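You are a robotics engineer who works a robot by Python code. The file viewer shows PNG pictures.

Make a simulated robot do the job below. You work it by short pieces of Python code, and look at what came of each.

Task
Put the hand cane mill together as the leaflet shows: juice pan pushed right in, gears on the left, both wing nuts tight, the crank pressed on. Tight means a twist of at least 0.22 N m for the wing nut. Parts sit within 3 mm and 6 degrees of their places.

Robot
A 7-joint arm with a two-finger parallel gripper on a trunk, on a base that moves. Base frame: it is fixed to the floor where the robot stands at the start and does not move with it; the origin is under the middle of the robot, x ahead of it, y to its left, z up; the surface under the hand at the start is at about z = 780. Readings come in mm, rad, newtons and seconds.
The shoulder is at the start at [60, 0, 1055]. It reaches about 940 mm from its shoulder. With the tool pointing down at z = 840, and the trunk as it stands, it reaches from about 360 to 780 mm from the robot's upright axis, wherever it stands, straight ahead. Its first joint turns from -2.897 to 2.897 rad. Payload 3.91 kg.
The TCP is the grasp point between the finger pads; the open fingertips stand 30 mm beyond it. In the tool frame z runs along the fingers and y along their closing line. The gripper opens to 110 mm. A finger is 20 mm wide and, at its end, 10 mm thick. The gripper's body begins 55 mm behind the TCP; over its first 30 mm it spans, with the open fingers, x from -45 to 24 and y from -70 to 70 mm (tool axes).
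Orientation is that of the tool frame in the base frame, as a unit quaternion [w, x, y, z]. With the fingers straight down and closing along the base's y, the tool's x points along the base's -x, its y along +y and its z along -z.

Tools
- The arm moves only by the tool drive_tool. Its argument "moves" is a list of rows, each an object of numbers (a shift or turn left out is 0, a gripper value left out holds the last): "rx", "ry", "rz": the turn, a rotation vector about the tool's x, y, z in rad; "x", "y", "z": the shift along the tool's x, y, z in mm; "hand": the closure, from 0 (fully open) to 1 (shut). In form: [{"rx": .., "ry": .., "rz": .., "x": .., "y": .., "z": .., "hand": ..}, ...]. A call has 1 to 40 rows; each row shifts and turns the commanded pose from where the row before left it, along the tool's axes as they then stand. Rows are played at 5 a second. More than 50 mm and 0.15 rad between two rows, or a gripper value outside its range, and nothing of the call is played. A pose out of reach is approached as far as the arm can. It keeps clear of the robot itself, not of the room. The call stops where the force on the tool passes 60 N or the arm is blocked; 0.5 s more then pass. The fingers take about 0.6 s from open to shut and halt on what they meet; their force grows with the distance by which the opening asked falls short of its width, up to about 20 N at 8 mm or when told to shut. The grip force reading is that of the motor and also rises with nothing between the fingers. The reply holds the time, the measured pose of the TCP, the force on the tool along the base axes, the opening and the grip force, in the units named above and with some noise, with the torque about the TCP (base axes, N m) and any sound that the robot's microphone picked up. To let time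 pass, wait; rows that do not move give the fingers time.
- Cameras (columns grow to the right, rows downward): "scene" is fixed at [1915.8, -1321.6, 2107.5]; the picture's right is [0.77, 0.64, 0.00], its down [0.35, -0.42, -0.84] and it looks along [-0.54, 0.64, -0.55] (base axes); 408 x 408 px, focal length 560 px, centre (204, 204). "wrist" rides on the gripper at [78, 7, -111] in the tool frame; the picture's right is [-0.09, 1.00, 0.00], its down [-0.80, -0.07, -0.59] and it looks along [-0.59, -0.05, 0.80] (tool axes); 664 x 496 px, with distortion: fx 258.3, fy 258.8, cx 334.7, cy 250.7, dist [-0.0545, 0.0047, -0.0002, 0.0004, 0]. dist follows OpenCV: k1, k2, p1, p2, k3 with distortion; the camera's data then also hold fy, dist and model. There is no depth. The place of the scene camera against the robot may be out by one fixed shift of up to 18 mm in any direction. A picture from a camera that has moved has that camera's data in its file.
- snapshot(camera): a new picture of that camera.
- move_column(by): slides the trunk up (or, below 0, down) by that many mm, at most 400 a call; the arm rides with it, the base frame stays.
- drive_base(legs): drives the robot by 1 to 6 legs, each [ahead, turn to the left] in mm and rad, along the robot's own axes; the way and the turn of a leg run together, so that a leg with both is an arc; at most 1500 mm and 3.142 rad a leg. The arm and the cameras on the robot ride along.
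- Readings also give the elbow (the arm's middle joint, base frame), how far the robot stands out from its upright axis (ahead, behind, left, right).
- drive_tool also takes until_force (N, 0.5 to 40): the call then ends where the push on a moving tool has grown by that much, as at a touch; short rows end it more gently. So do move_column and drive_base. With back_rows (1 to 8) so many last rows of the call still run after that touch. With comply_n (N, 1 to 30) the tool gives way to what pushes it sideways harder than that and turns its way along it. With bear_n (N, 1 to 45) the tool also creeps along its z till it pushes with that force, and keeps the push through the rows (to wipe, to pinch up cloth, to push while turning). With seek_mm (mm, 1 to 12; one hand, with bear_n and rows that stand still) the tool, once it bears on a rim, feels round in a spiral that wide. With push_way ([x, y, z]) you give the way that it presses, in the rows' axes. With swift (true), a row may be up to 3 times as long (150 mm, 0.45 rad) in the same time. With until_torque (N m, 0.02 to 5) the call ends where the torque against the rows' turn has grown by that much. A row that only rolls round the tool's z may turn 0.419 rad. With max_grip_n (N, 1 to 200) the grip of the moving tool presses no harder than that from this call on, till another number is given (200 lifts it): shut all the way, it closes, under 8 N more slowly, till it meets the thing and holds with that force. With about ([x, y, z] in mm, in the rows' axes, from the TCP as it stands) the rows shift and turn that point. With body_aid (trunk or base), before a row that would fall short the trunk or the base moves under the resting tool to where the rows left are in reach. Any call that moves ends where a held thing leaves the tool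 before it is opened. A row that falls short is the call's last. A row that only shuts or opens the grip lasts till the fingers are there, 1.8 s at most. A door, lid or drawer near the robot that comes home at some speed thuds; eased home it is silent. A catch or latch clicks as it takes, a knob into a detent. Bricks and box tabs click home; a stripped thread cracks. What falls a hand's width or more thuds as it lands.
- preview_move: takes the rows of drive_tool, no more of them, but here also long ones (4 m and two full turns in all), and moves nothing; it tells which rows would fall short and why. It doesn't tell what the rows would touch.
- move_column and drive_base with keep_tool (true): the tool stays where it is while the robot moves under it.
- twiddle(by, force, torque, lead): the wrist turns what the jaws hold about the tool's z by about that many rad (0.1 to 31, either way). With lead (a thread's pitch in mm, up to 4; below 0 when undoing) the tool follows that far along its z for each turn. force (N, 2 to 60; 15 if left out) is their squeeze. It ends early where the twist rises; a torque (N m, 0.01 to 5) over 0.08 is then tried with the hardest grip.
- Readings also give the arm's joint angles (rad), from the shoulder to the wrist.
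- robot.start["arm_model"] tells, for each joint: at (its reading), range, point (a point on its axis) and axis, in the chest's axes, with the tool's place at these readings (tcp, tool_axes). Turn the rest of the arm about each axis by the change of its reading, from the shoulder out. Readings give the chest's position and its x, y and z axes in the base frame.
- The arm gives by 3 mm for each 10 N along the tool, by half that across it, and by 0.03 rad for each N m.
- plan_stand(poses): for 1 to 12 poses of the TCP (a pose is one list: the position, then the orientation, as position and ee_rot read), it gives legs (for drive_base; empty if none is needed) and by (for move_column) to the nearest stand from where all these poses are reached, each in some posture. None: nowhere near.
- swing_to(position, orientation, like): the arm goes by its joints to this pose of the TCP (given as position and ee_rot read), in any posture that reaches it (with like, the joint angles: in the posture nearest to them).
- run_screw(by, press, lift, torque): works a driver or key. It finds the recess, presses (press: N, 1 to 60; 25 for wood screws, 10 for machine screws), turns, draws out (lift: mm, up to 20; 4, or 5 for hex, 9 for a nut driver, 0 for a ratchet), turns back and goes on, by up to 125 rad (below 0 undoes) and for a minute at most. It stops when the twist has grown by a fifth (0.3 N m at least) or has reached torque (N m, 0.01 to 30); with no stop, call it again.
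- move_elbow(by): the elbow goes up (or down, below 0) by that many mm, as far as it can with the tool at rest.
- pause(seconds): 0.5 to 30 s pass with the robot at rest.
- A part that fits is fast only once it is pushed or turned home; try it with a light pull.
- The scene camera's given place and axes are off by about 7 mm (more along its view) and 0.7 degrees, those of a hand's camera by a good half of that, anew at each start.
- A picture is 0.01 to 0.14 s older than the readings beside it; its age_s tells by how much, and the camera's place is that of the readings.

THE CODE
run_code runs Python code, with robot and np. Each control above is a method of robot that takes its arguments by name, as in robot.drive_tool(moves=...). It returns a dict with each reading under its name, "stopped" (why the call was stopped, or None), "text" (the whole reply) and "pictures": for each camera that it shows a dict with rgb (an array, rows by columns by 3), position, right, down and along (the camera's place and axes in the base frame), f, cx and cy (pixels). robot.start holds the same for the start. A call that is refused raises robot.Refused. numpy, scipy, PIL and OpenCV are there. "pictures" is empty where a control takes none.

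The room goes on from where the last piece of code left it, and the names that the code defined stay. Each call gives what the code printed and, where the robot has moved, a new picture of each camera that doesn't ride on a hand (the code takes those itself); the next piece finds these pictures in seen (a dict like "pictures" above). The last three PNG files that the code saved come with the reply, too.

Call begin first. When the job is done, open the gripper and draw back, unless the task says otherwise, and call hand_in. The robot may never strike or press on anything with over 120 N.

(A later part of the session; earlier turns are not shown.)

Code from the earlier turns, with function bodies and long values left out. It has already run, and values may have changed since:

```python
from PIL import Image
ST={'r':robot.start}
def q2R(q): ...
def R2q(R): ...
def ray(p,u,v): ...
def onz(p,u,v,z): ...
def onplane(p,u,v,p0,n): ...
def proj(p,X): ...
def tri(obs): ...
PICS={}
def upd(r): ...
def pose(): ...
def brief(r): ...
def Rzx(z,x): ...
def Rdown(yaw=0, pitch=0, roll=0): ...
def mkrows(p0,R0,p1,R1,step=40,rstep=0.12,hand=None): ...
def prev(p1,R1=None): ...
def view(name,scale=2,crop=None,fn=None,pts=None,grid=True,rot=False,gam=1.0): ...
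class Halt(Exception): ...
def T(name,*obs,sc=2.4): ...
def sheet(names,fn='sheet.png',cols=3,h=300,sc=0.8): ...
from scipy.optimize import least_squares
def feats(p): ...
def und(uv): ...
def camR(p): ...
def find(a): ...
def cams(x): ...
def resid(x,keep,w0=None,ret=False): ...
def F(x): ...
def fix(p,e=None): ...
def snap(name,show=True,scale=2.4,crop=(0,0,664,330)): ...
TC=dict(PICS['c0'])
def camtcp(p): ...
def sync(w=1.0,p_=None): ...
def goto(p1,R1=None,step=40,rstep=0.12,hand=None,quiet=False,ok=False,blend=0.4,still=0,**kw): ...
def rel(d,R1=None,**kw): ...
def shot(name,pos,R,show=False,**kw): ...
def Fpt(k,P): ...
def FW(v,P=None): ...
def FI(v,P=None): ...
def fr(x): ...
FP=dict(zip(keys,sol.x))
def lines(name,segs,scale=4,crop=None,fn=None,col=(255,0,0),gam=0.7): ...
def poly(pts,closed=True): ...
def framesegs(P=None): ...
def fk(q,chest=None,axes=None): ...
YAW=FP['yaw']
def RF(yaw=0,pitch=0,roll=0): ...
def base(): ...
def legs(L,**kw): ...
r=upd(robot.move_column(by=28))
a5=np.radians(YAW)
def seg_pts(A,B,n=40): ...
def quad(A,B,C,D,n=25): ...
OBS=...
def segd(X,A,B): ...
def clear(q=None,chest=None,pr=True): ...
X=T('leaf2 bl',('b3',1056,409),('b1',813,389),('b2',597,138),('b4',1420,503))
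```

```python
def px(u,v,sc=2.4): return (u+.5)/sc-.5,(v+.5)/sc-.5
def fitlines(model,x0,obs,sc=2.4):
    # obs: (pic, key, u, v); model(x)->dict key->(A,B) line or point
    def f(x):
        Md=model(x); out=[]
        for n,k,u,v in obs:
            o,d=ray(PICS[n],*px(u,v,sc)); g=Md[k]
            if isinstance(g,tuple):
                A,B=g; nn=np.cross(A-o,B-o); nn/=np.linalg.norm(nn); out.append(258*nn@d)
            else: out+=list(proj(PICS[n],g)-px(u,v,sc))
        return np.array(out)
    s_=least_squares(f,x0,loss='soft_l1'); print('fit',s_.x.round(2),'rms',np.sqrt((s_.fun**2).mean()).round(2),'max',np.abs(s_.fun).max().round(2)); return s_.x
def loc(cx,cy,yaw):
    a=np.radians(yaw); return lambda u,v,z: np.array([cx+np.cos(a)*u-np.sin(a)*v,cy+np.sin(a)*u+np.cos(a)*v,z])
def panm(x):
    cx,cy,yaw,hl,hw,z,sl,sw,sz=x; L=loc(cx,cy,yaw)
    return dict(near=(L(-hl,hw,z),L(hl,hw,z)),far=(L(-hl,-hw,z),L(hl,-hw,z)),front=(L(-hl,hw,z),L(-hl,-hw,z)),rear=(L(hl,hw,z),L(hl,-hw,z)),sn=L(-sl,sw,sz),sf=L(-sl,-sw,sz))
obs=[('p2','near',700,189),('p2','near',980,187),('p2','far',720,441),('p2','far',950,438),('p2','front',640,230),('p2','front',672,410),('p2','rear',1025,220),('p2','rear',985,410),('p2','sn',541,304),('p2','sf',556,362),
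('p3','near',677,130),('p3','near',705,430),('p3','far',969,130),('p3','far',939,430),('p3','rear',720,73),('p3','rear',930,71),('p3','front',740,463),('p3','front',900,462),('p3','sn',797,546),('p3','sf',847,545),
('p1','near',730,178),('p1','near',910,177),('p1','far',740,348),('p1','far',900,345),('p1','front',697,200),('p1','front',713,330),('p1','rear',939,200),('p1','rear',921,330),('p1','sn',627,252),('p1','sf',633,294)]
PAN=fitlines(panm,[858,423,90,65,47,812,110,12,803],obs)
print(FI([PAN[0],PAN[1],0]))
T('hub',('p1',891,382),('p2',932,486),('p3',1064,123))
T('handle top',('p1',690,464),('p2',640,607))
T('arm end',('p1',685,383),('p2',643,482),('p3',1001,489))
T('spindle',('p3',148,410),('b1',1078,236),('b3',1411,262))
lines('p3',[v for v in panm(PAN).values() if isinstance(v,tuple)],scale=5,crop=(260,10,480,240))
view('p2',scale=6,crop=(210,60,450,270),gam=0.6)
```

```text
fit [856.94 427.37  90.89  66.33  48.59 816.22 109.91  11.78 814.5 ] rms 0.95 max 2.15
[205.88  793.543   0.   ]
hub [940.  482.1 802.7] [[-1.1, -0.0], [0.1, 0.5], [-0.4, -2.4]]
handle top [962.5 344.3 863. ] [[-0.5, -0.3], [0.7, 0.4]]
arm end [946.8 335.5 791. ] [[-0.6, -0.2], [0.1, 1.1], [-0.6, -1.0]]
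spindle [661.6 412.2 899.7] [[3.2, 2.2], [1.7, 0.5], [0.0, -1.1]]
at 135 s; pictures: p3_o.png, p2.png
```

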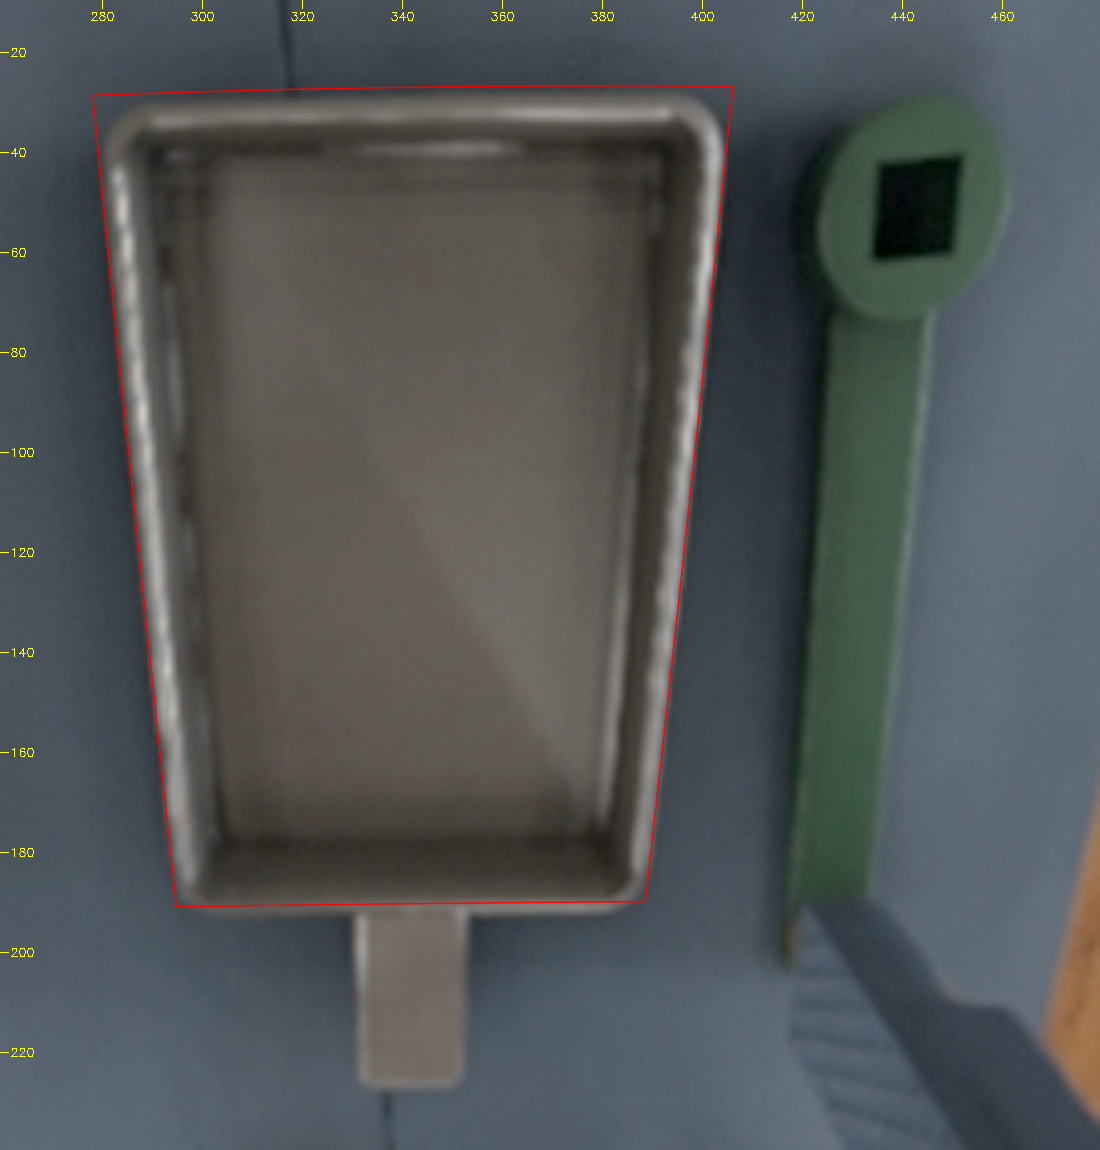

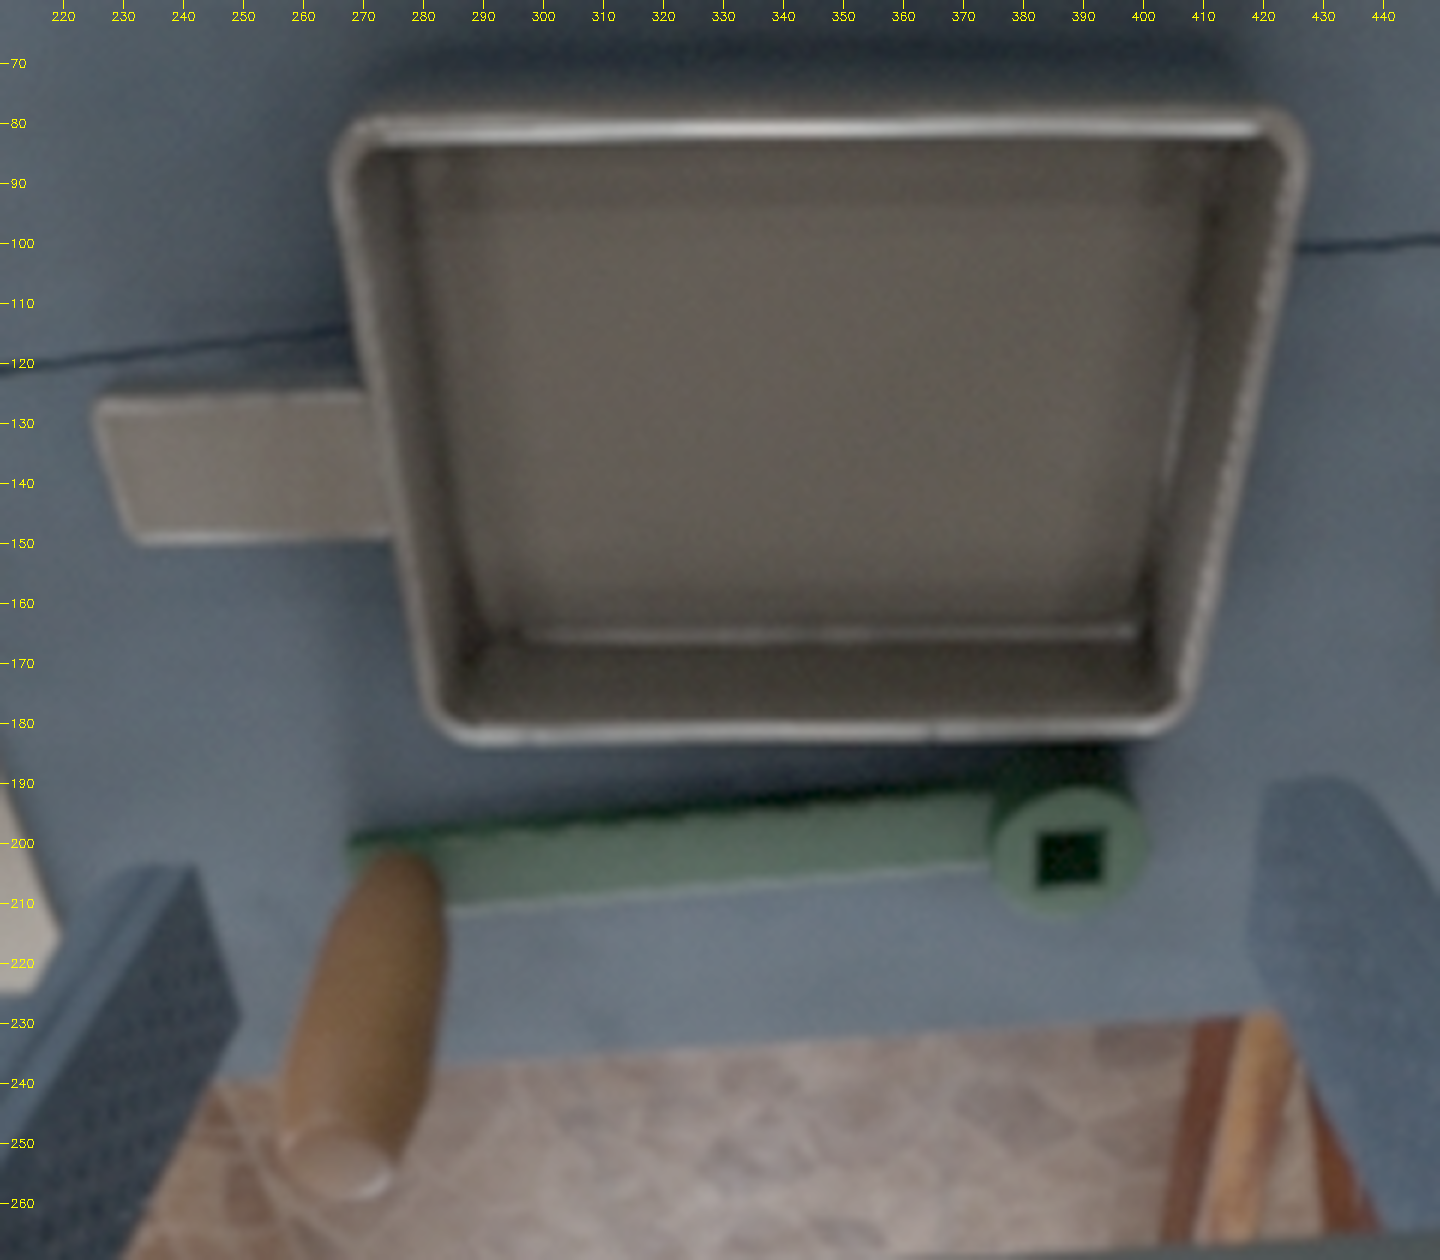

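```python
Lp=loc(PAN[0],PAN[1]-0.5,PAN[2]); Rg=Rdown(PAN[2]-180,0)
g=Lp(-22,0,820)
goto(g+[0,0,70],Rg,quiet=True); clear()
goto(g+[0,0,35],Rg,still=2); clear()
snap('p4')
```

```text
clear {'leaf1': ('upper', 121), 'leaf2': ('body2', 87)} elbow F [-112.  775. 1248.] q [-0.07  1.25 -0.11  0.88  0.12  1.02  1.61]
t 136.7 pos [856.5, 402.1, 855.1] q [-0.002, 0.702, 0.712, -0.001] F [0.4, 0.3, -0.2] T [-0.02, 0.01, -0.01] w 110.2 gf 0.0 stop None
   > mean force: [0.39, -0.12, -0.73]
   > joints allow a turn about the tool's z of: [1.571, -5.061]
clear {'leaf1': ('upper', 101), 'leaf2': ('body2', 86)} elbow F [-108.  774. 1224.] q [-0.07  1.31 -0.11  0.86  0.13  0.98  1.61]
at 137 s; pictures: scene, p4.png
```

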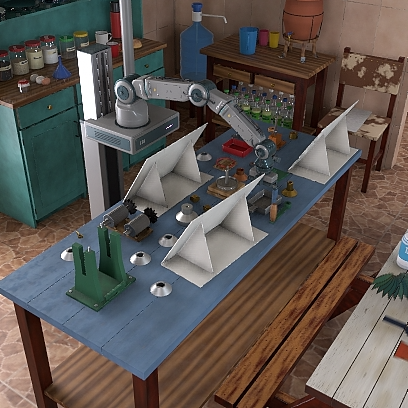

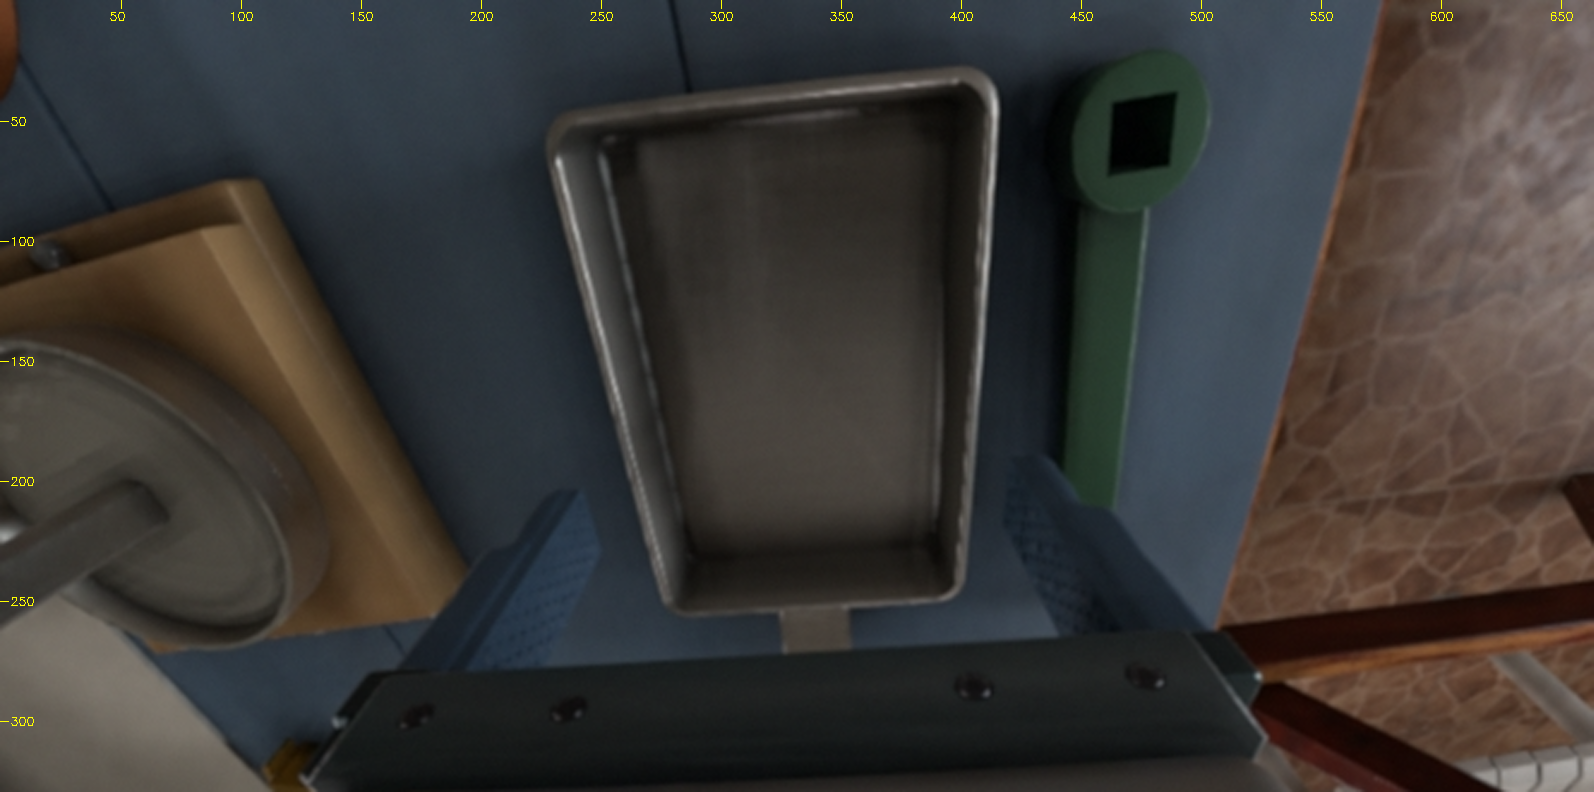

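```python
def hand(h,n=1,**kw):
    r=upd(robot.drive_tool(moves=[dict(hand=float(h))]+[dict(x=0.)]*n,**kw)); brief(r); return r
def width(w): return 1-w/110.2
def feel(s=1.0):
    r=upd(robot.pause(seconds=s)); 
    F=[l for l in r['text'].split('\n') if 'mean' in l]
    print('pos',r['position'],'F(mill)',FI(r['position']).round(1),F,'T',r['wrist_torque'],'w',r['grip_width'],'gf',r['gripper_force']); return r
def tool2(n,u,v,z,sc=2.4):
    # pixel -> point on tool-frame plane z
    return onz(TC,*px(u,v,sc),z)
for u,v in [(560,200),(655,570),(997,150),(968,570),(780,86),(820,606)]: print(tool2('p4',u,v,39))
goto(g,Rg,until_force=6,step=10)
feel()
hand(1,3)
rel([0,0,25],step=10); feel()
snap('p5'); clear()
```

```text
[ 73.632 -44.231  39.   ]
[-23.139 -44.412  39.   ]
[74.8   49.529 39.   ]
[-30.744  50.452  39.   ]
[88.915  5.456 39.   ]
[-40.775   4.711  39.   ]
t 138.5 pos [856.5, 406.7, 818.4] q [-0.002, 0.702, 0.712, -0.001] F [0.0, -0.2, -0.2] T [0.02, 0.06, 0.03] w 110.2 gf 0.2 stop None
   > joints allow a turn about the tool's z of: [1.571, -5.061]
pos [856.6, 406.6, 818.7] F(mill) [203.7 772.9 818.7] ['mean force: [-0.1, -0.14, 0.11]'] T [0.01, 0.01, 0.0] w 110.2 gf 0.0
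t 140.7 pos [856.9, 406.8, 818.7] q [-0.001, 0.702, 0.712, 0.0] F [0.2, -0.8, -0.2] T [0.01, -0.06, -0.02] w 96.6 gf 19.7 stop None
   > mean force: [-0.1, 0.0, 0.18]
   > joints allow a turn about the tool's z of: [1.571, -5.061]
t 141.7 pos [856.8, 405.0, 843.6] q [-0.001, 0.702, 0.712, 0.0] F [0.3, -0.6, -0.1] T [0.0, -0.04, -0.01] w 96.6 gf 20.4 stop None
   > joints allow a turn about the tool's z of: [1.571, -5.061]
pos [857.2, 405.1, 843.8] F(mill) [204.2 771.3 843.8] ['mean force: [0.11, -0.17, -0.88]'] T [-0.04, -0.03, 0.02] w 96.5 gf 19.9
clear {'leaf1': ('upper', 94), 'leaf2': ('body2', 90)} elbow F [-107.  776. 1214.] q [-0.07  1.34 -0.11  0.84  0.13  0.98  1.61]
at 143 s; pictures: scene, p5.png
```

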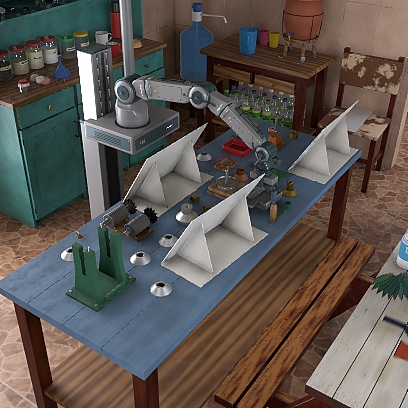

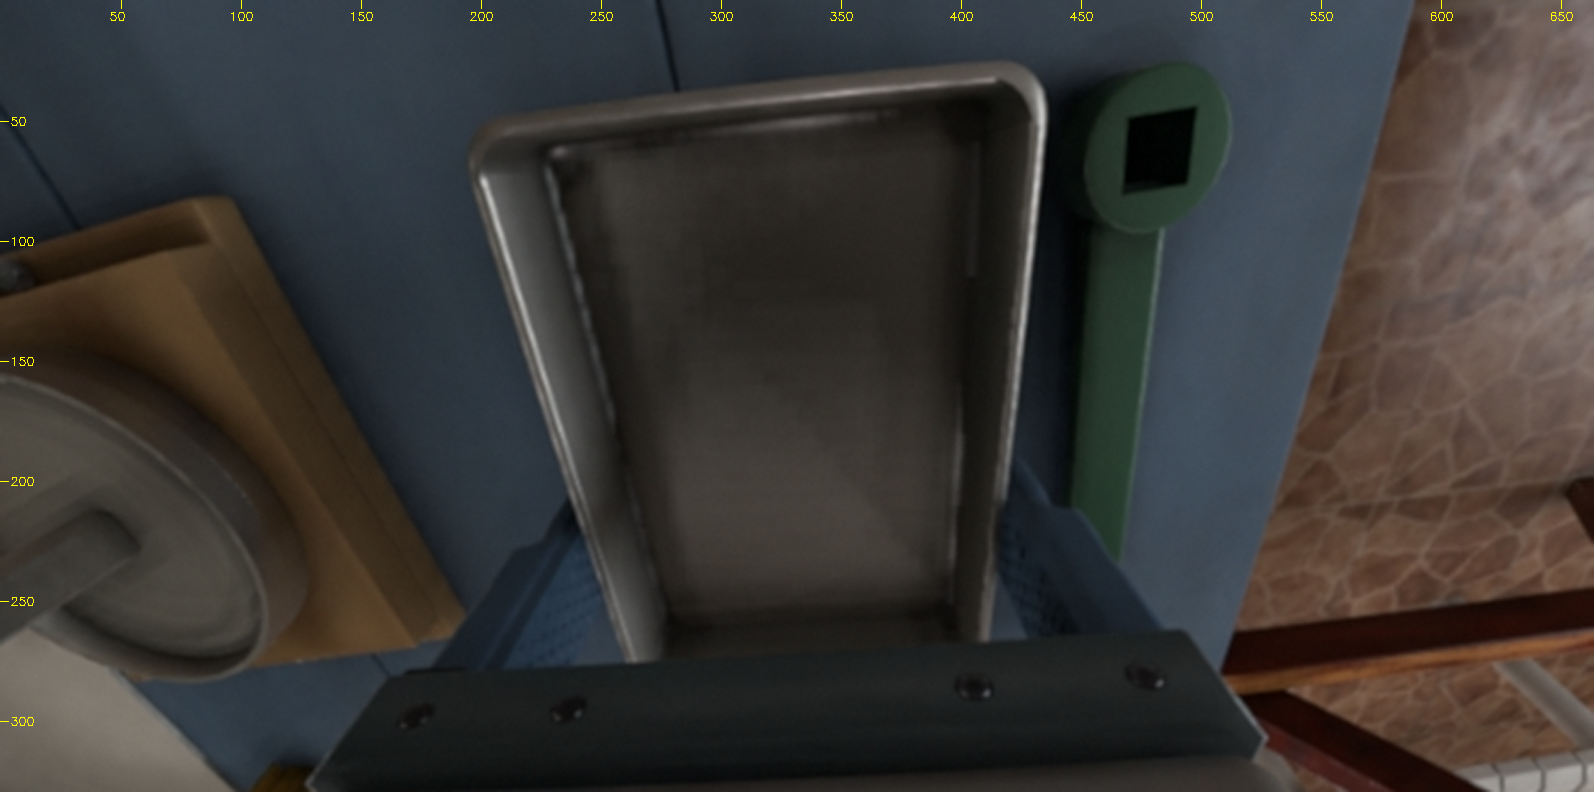

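```python
goto(FW([195,790,1000]),quiet=True); clear()
goto(FW([150,790,1160]),quiet=True); clear()
goto(FW([-120,760,1190]),RF(-90,0),quiet=True); clear()
def drive_to(xF,yF,xturn=-690,head=0):
    c,h=base(); f=FI([c[0],c[1],0]); hF=h-np.radians(YAW)
    if abs(f[1]-yF)>8:
        if f[0]>xturn+10:
            legs([[(xturn-f[0])/np.cos(hF),0]]); c,h=base(); f=FI([c[0],c[1],0]); hF=h-np.radians(YAW)
        d=np.array([xturn,yF])-f[:2]; ang=np.arctan2(d[1],d[0])
        legs([[0,ang-hF]]); c,h=base(); hF=h-np.radians(YAW)
        legs(([[0,ang-hF]] if abs(ang-hF)>0.02 else [])+[[np.linalg.norm(d),0]]); c,h=base(); hF=h-np.radians(YAW)
        legs([[0,np.radians(head)-hF]])
    c,h=base(); f=FI([c[0],c[1],0]); hF=h-np.radians(YAW)
    legs(([[0,np.radians(head)-hF]] if abs(np.radians(head)-hF)>0.01 else [])+[[xF-f[0],0]])
drive_to(-620,100)
snap('p6')
```

```text
t 144.0 pos [849.1, 418.2, 973.0] q [0.002, 0.703, 0.712, 0.001] F [-0.5, -0.1, -0.2] T [0.0, -0.02, 0.02] w 0.1 gf 15.5 stop stopped in row 4: the held thing left the tool; the commanded pose is now the measured one
   > joints allow a turn about the tool's z of: [1.571, -5.061]
   > heard: thud
   > stopped in row 4: the held thing left the tool; the commanded pose is now the measured one
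Traceback (most recent call last):
  File "code32", line 2, in <module>
    goto(FW([195,790,1000]),quiet=True); clear()
    ~~~~^^^^^^^^^^^^^^^^^^^^^^^^^^^^^^^
  File "code18", line 24, in goto
    if bad and not ok: raise Halt('move ended early')
                       ^^^^^^^^^^^^^^^^^^^^^^^^^^^^^^
Halt: move ended early
at 144 s; pictures: scene
```

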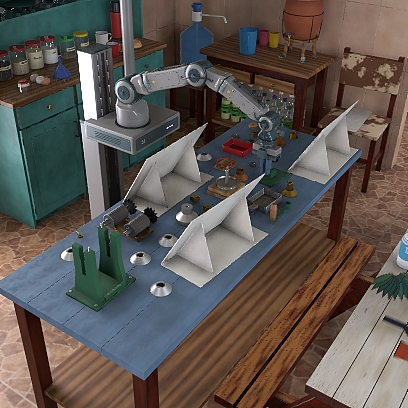

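```python
hand(0,3)
snap('p6'); 
view(seen['scene'],scale=8,crop=(200,130,330,250),fn='s.png')
view('p5',scale=4,crop=(180,10,520,300),gam=0.55)
```

```text
t 145.5 pos [851.3, 420.1, 971.4] q [0.001, 0.703, 0.712, 0.0] F [0.0, -0.2, 0.0] T [0.0, 0.01, 0.02] w 109.6 gf 0.0 stop None
   > mean force: [0.19, 0.14, 0.2]
   > joints allow a turn about the tool's z of: [1.571, -5.061]
at 146 s; pictures: scene, p6.png, s.png, p5.png
```

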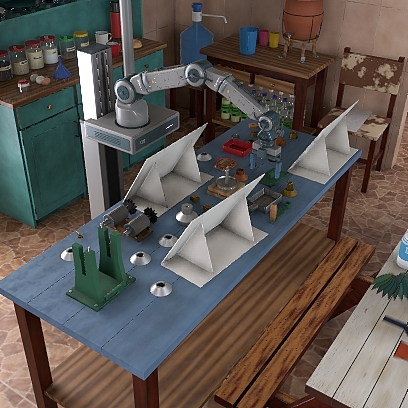

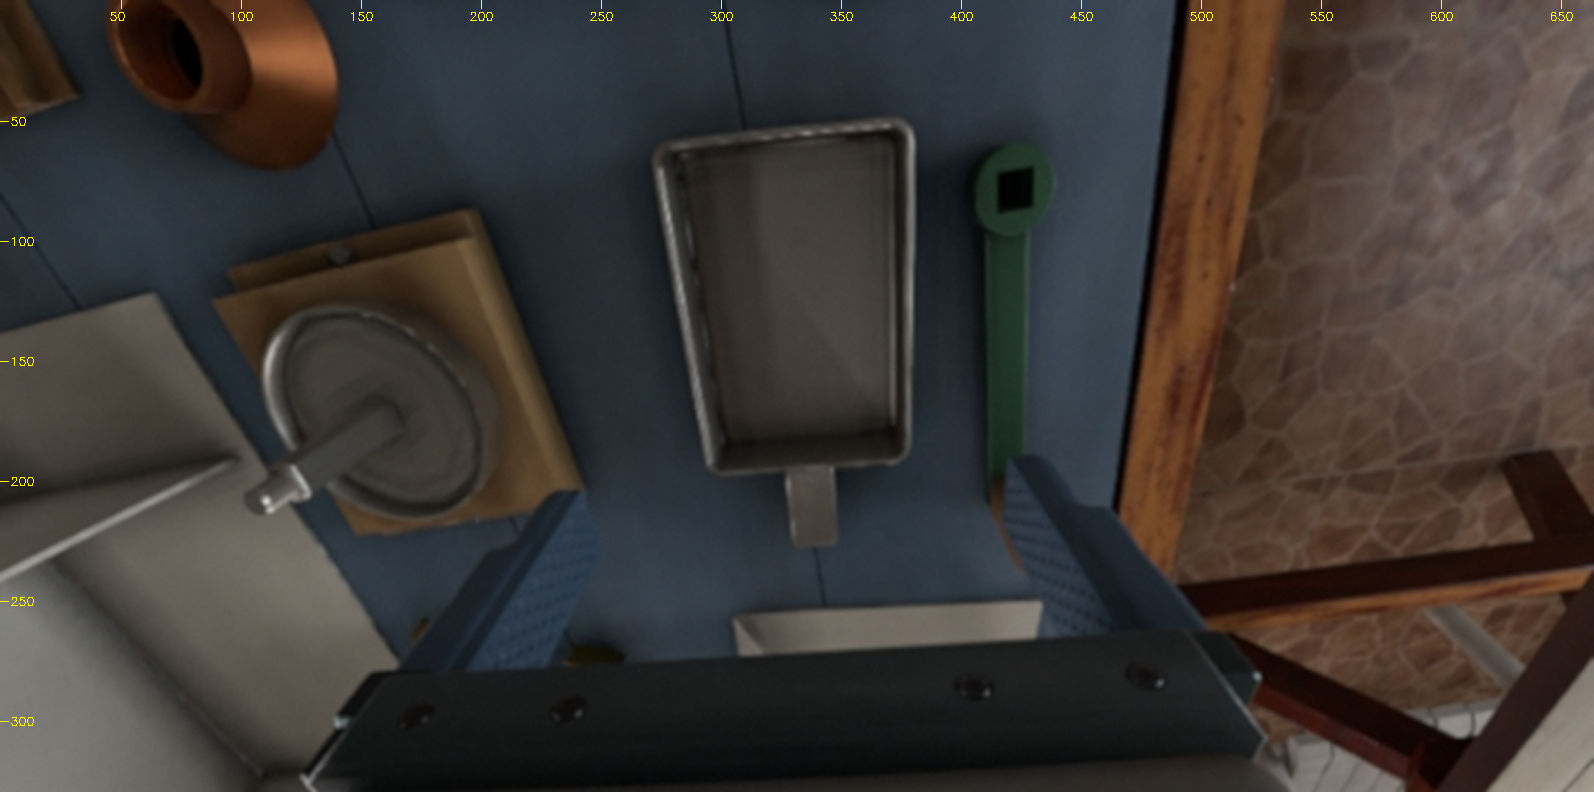

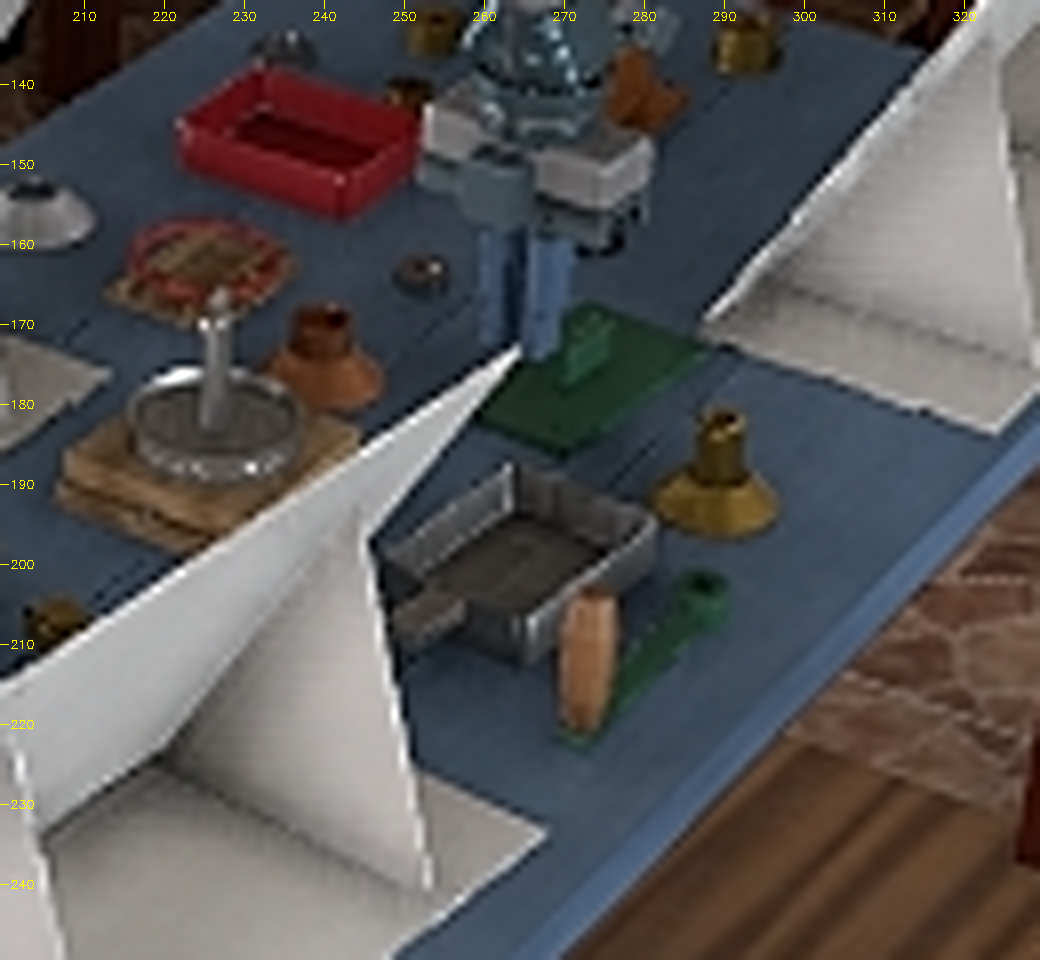

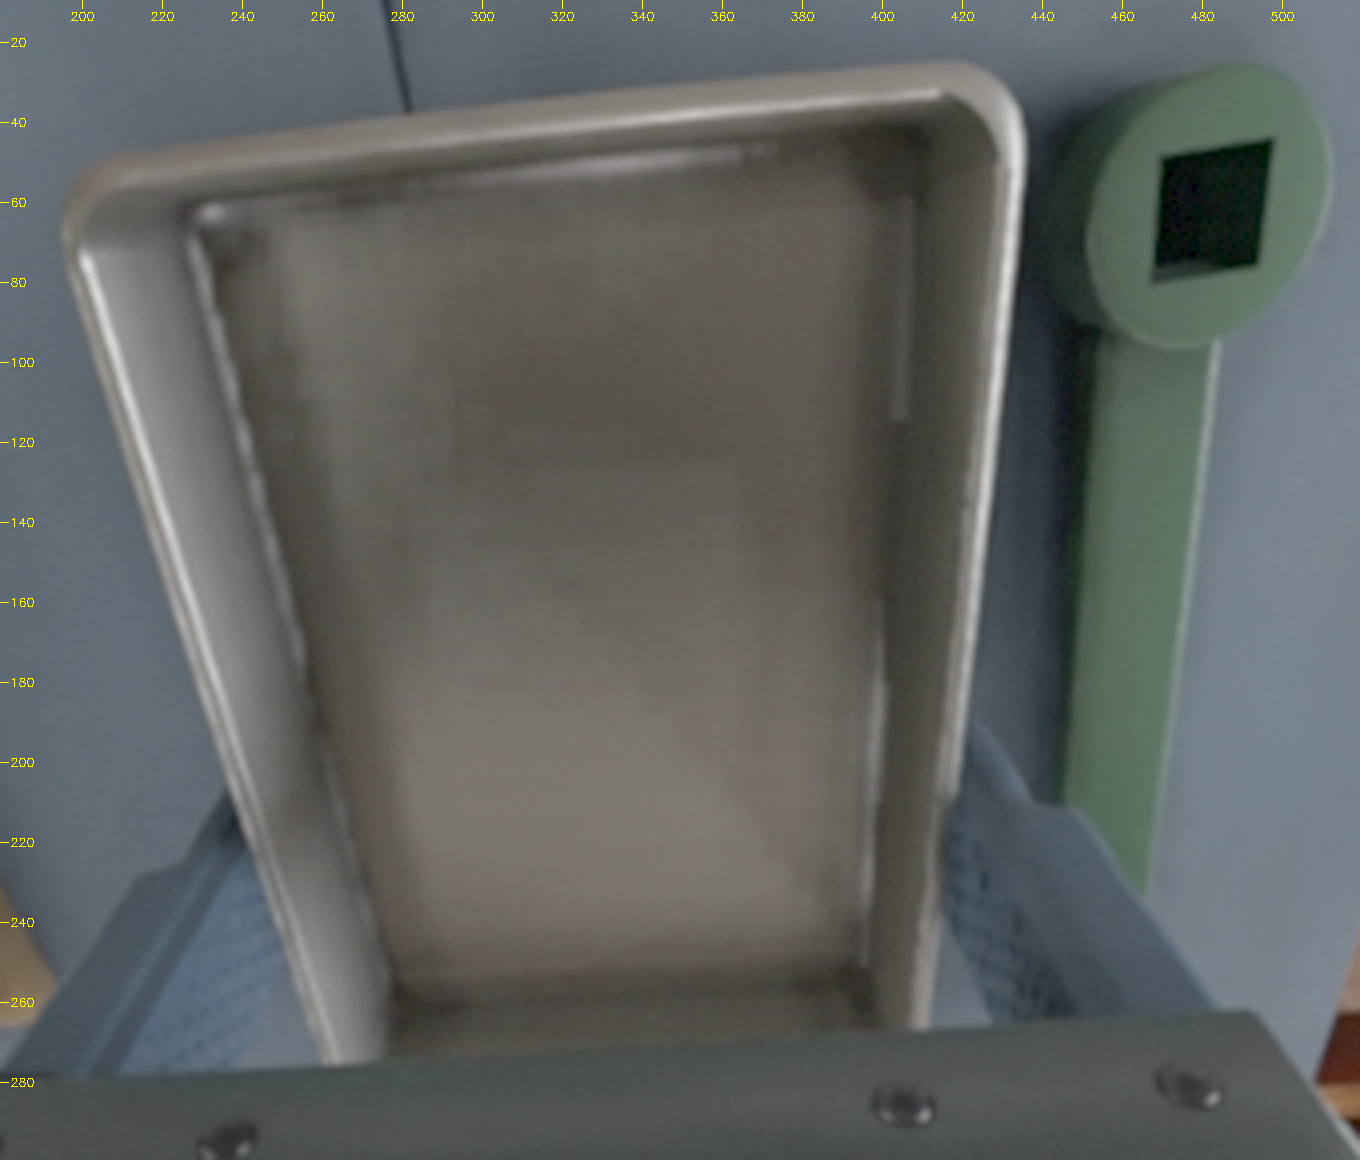

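```python
print(ST['r']['text'])
obs=[('p6','near',655,180),('p6','near',704,455),('p6','far',916,160),('p6','far',911,440),('p6','rear',690,139),('p6','rear',880,119),('p6','front',740,474),('p6','front',880,464),('p6','sn',792,548),('p6','sf',837,545)]
P2=fitlines(lambda x:panm(np.r_[x,PAN[3:]]),PAN[:3],obs); print(PAN[:3])
print(onz(PICS['p6'],*px(1015,189),802.7),onz(PICS['p5'],*px(1159,150),802.7),onz(PICS['p4'],*px(1143,133),802.7))
# pan pose in the hand just before the slip
for u,v in [(471,160),(560,470),(622,660),(1046,130),(1010,470),(990,640),(540,112),(980,62)]: print(tool2('p5',u,v,2.5))
shot('p7',Lp(-10,0,900),Rdown(PAN[2]-180,-15),True); clear()
```

```text
time: 145.5
position: [851.3, 420.1, 971.4]
ee_rot: [0.001, 0.703, 0.712, 0.0]
force: [0.0, -0.2, 0.0]
mean force: [0.19, 0.14, 0.2]
wrist_torque: [0.0, 0.01, 0.02]
grip_width: 109.6
gripper_force: 0.0
joint angles: [-0.091, 1.098, -0.098, 0.946, 0.098, 1.1, 1.648]
elbow: [523.0, 385.3, 1301.9]
joints allow a turn about the tool's z of: [1.571, -5.061]
trunk travel left (down, up): [-607.0, 3.0]
robot x, y, heading: [113.1, 319.9, 0.085]
stands out: [814.0, 253.0, 258.0, 258.0]
chest position: [113.1, 322.3, 1162.3]
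chest axes: [[0.9961, 0.0879, -0.0001], [-0.0879, 0.9961, -0.0001], [0.0001, 0.0001, 1.0]]
fit [851.6  439.4   90.57] rms 0.23 max 0.35
[856.935 427.369  90.894]
[940.587 481.027 802.7  ] [941.096 482.092 802.7  ] [941.542 481.483 802.7  ]
[ 81.577 -44.656   2.5  ]
[ 26.681 -46.324   2.5  ]
[-26.822 -46.797   2.5  ]
[77.523 47.848  2.5  ]
[18.968 47.993  2.5  ]
[-27.564  48.19    2.5  ]
[ 86.55  -31.362   2.5  ]
[86.83  36.826  2.5  ]
clear {'leaf1': ('upper', 124), 'leaf2': ('body2', 67)} elbow F [-114.  733. 1252.] q [0.06 1.24 0.06 0.9  0.25 1.01 1.47]
at 147 s; pictures: scene, p7.png
```

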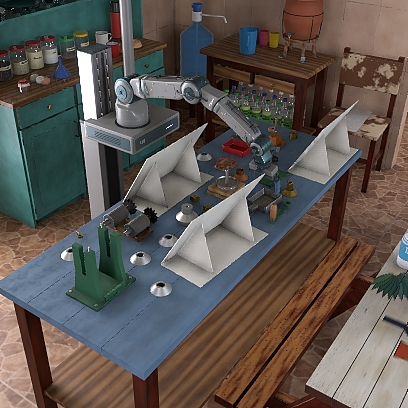

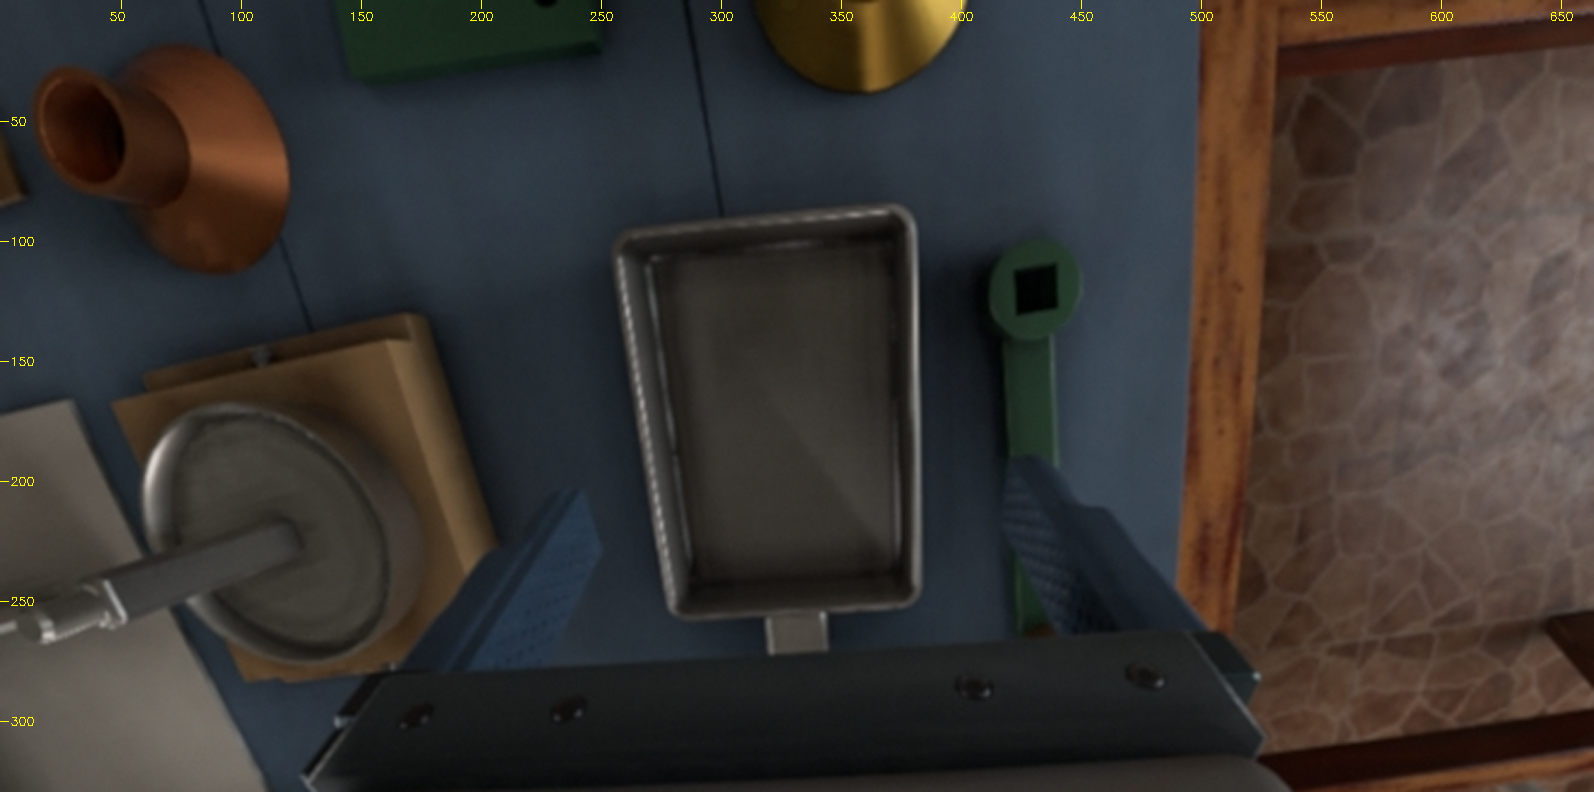

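```python
Lp=loc(P2[0],P2[1],P2[2]); Rg=Rdown(P2[2]-180,0)
g=Lp(-8,0,816)
goto(g+[0,0,50],Rg,quiet=True)
goto(g,Rg,until_force=6,step=12)
hand(1,3)
rel([0,0,15],step=5); feel(2); snap('p8',show=False)
for k in range(2):
    rel([0,0,25],step=25,quiet=True); rel([0,0,-25],step=25,quiet=True)
feel(4); snap('p9',show=False)
d=np.abs(PICS['p8']['rgb'].astype(int)-PICS['p9']['rgb']).clip(0,63)*4
Image.fromarray(np.hstack([PICS['p8']['rgb'][:300],PICS['p9']['rgb'][:300],d[:300].astype(np.uint8)])).save('d.png')
```

```text
t 150.3 pos [850.8, 430.1, 814.9] q [0.002, 0.702, 0.712, 0.003] F [-0.2, -0.2, -0.4] T [0.05, 0.01, 0.02] w 109.6 gf 0.0 stop None
   > joints allow a turn about the tool's z of: [1.571, -5.061]
t 151.5 pos [850.8, 430.1, 815.3] q [0.002, 0.702, 0.712, 0.002] F [0.2, -0.3, 1.1] T [0.04, 0.0, 0.02] w 96.6 gf 19.8 stop None
   > mean force: [0.0, -0.31, 0.33]
   > joints allow a turn about the tool's z of: [1.571, -5.061]
t 152.5 pos [852.1, 431.7, 829.2] q [0.002, 0.702, 0.712, 0.002] F [0.0, 0.4, -1.5] T [-0.01, -0.06, 0.03] w 96.6 gf 20.3 stop None
   > joints allow a turn about the tool's z of: [1.571, -5.061]
pos [852.2, 431.9, 829.7] F(mill) [201.6 798.5 829.7] ['mean force: [0.02, 0.02, -1.1]'] T [-0.04, 0.03, 0.03] w 96.6 gf 20.9
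pos [850.1, 431.3, 829.4] F(mill) [199.4 798.1 829.4] ['mean force: [-0.03, 0.15, -1.09]'] T [-0.02, 0.03, 0.02] w 96.6 gf 19.9
at 161 s; pictures: scene, d.png
```

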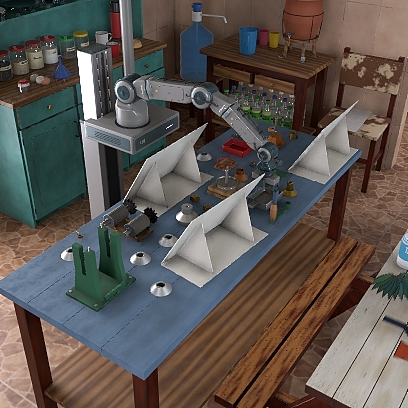

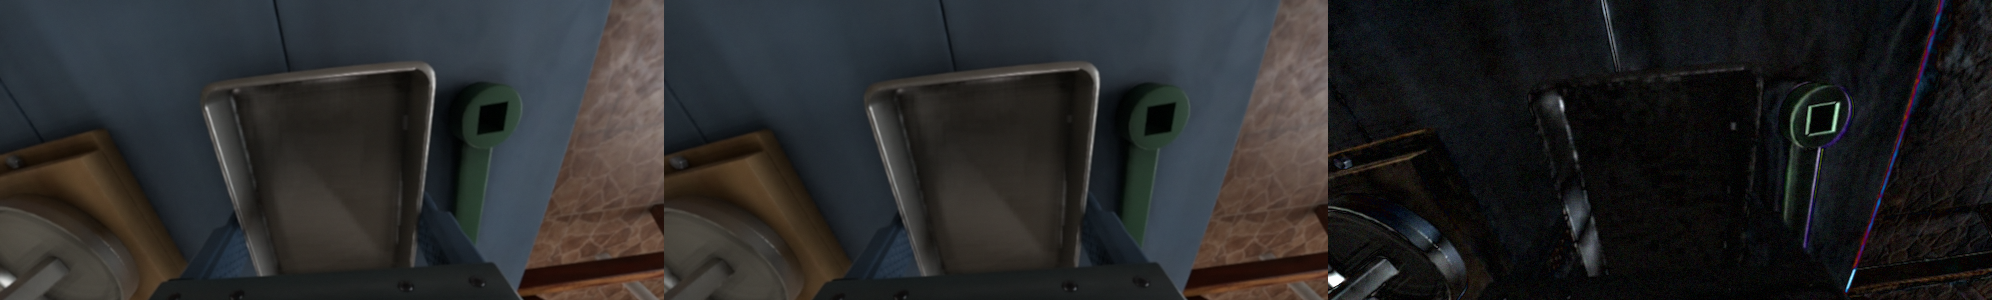

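```python
goto(FW([195,800,1000]),quiet=True,step=12); clear(); print(ST['r']['grip_width'])
goto(FW([150,800,1130]),quiet=True,step=15); clear(); print(ST['r']['grip_width'])
goto(FW([-90,780,1150]),RF(-90,0),quiet=True,step=20); clear()
feel(); snap('p10')
```

```text
clear {'leaf1': ('upper', 177), 'leaf2': ('body', 123), 'leaf3': ('cam', 188)} elbow F [-139.  794. 1319.] q [-0.13  1.05 -0.14  0.95  0.13  1.14  1.65]
96.6
clear {'leaf2': ('body', 187)} elbow F [-195.  794. 1407.] q [-0.16  0.78 -0.16  1.11  0.12  1.26  1.66]
96.6
clear {'leaf1': ('body', 154)} elbow F [-395.  768. 1534.] q [-0.24  0.14 -0.18  2.06  0.04  0.94  1.61]
pos [563.2, 389.3, 1151.1] F(mill) [ -90.1  781.4 1151.1] ['mean force: [0.18, 0.02, -1.25]'] T [0.01, -0.02, 0.02] w 96.6 gf 20.4
at 171 s; pictures: scene, p10.png
```

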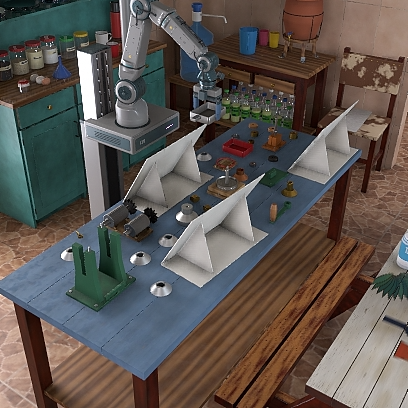

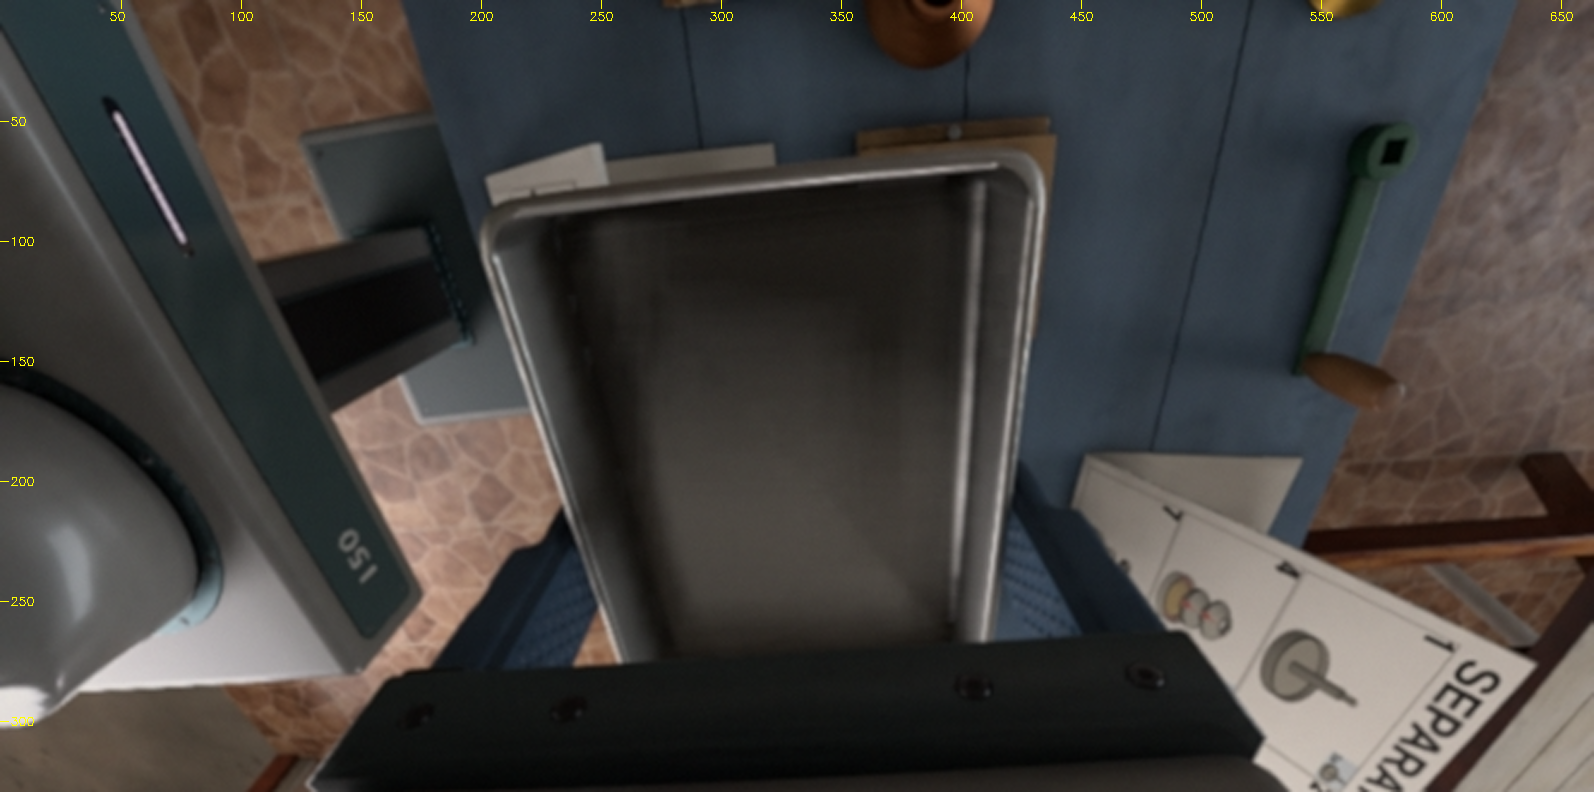

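```python
def drive_to(xF,yF,xturn=-690,head=0):
    c,h=base(); f=FI([c[0],c[1],0]); hF=h-np.radians(YAW)
    if abs(f[1]-yF)>8:
        if f[0]>xturn+10:
            legs([[(xturn-f[0])/np.cos(hF),0]]); c,h=base(); f=FI([c[0],c[1],0]); hF=h-np.radians(YAW)
        d=np.array([xturn,yF])-f[:2]; ang=np.arctan2(d[1],d[0])
        legs([[0,ang-hF]]); c,h=base(); hF=h-np.radians(YAW)
        legs(([[0,ang-hF]] if abs(ang-hF)>0.02 else [])+[[np.linalg.norm(d),0]]); c,h=base(); hF=h-np.radians(YAW)
        legs([[0,np.radians(head)-hF]])
    c,h=base(); f=FI([c[0],c[1],0]); hF=h-np.radians(YAW)
    legs(([[0,np.radians(head)-hF]] if abs(np.radians(head)-hF)>0.01 else [])+[[xF-f[0],0]])
drive_to(-620,100)
snap('p11')
```

```text
t 172.7 pos [416.7, 377.9, 1152.1] q [-0.002, 0.677, 0.736, 0.0] F [-0.6, -0.2, -1.4] T [-0.02, 0.01, -0.01] w 96.6 gf 20.5 stop None
base [-32.1, 307.8, 0.092] chest [-32.3, 308.3, 1161.8] F [-690.37   752.912] head 0.2019761514213254
t 177.0 pos [19.7, -143.9, 1151.4] q [-0.001, 1.0, 0.023, 0.002] F [-0.3, 0.0, -0.3] T [-0.05, -0.04, -0.01] w 96.6 gf 20.1 stop None
base [-32.4, 309.5, -1.52] chest [-31.8, 308.8, 1163.2] F [-689.829  753.366] head -92.02708707468008
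t 180.8 pos [92.6, -785.5, 1151.0] q [-0.003, 0.999, 0.04, 0.002] F [-0.6, -0.2, -1.4] T [0.02, -0.03, -0.01] w 96.6 gf 19.7 stop None
base [20.9, -334.3, -1.479] chest [24.3, -334.0, 1162.8] F [-690.313  108.123] head -89.95934889400192
t 185.0 pos [474.7, -275.5, 1150.0] q [-0.002, 0.684, 0.729, 0.001] F [0.7, -0.8, -1.4] T [0.03, -0.04, 0.0] w 96.6 gf 20.7 stop None
base [22.5, -335.9, 0.069] chest [24.9, -334.1, 1162.4] F [-689.724  107.971] head -1.0913701295016418
t 186.6 pos [543.8, -259.9, 1150.7] q [-0.002, 0.678, 0.735, 0.0] F [1.2, 0.3, -0.7] T [-0.02, -0.03, -0.04] w 96.6 gf 19.6 stop None
base [95.8, -328.6, 0.084] chest [92.7, -328.2, 1162.5] F [-621.668  107.902] head -0.08591642679771372
at 187 s; pictures: scene, p11.png
```

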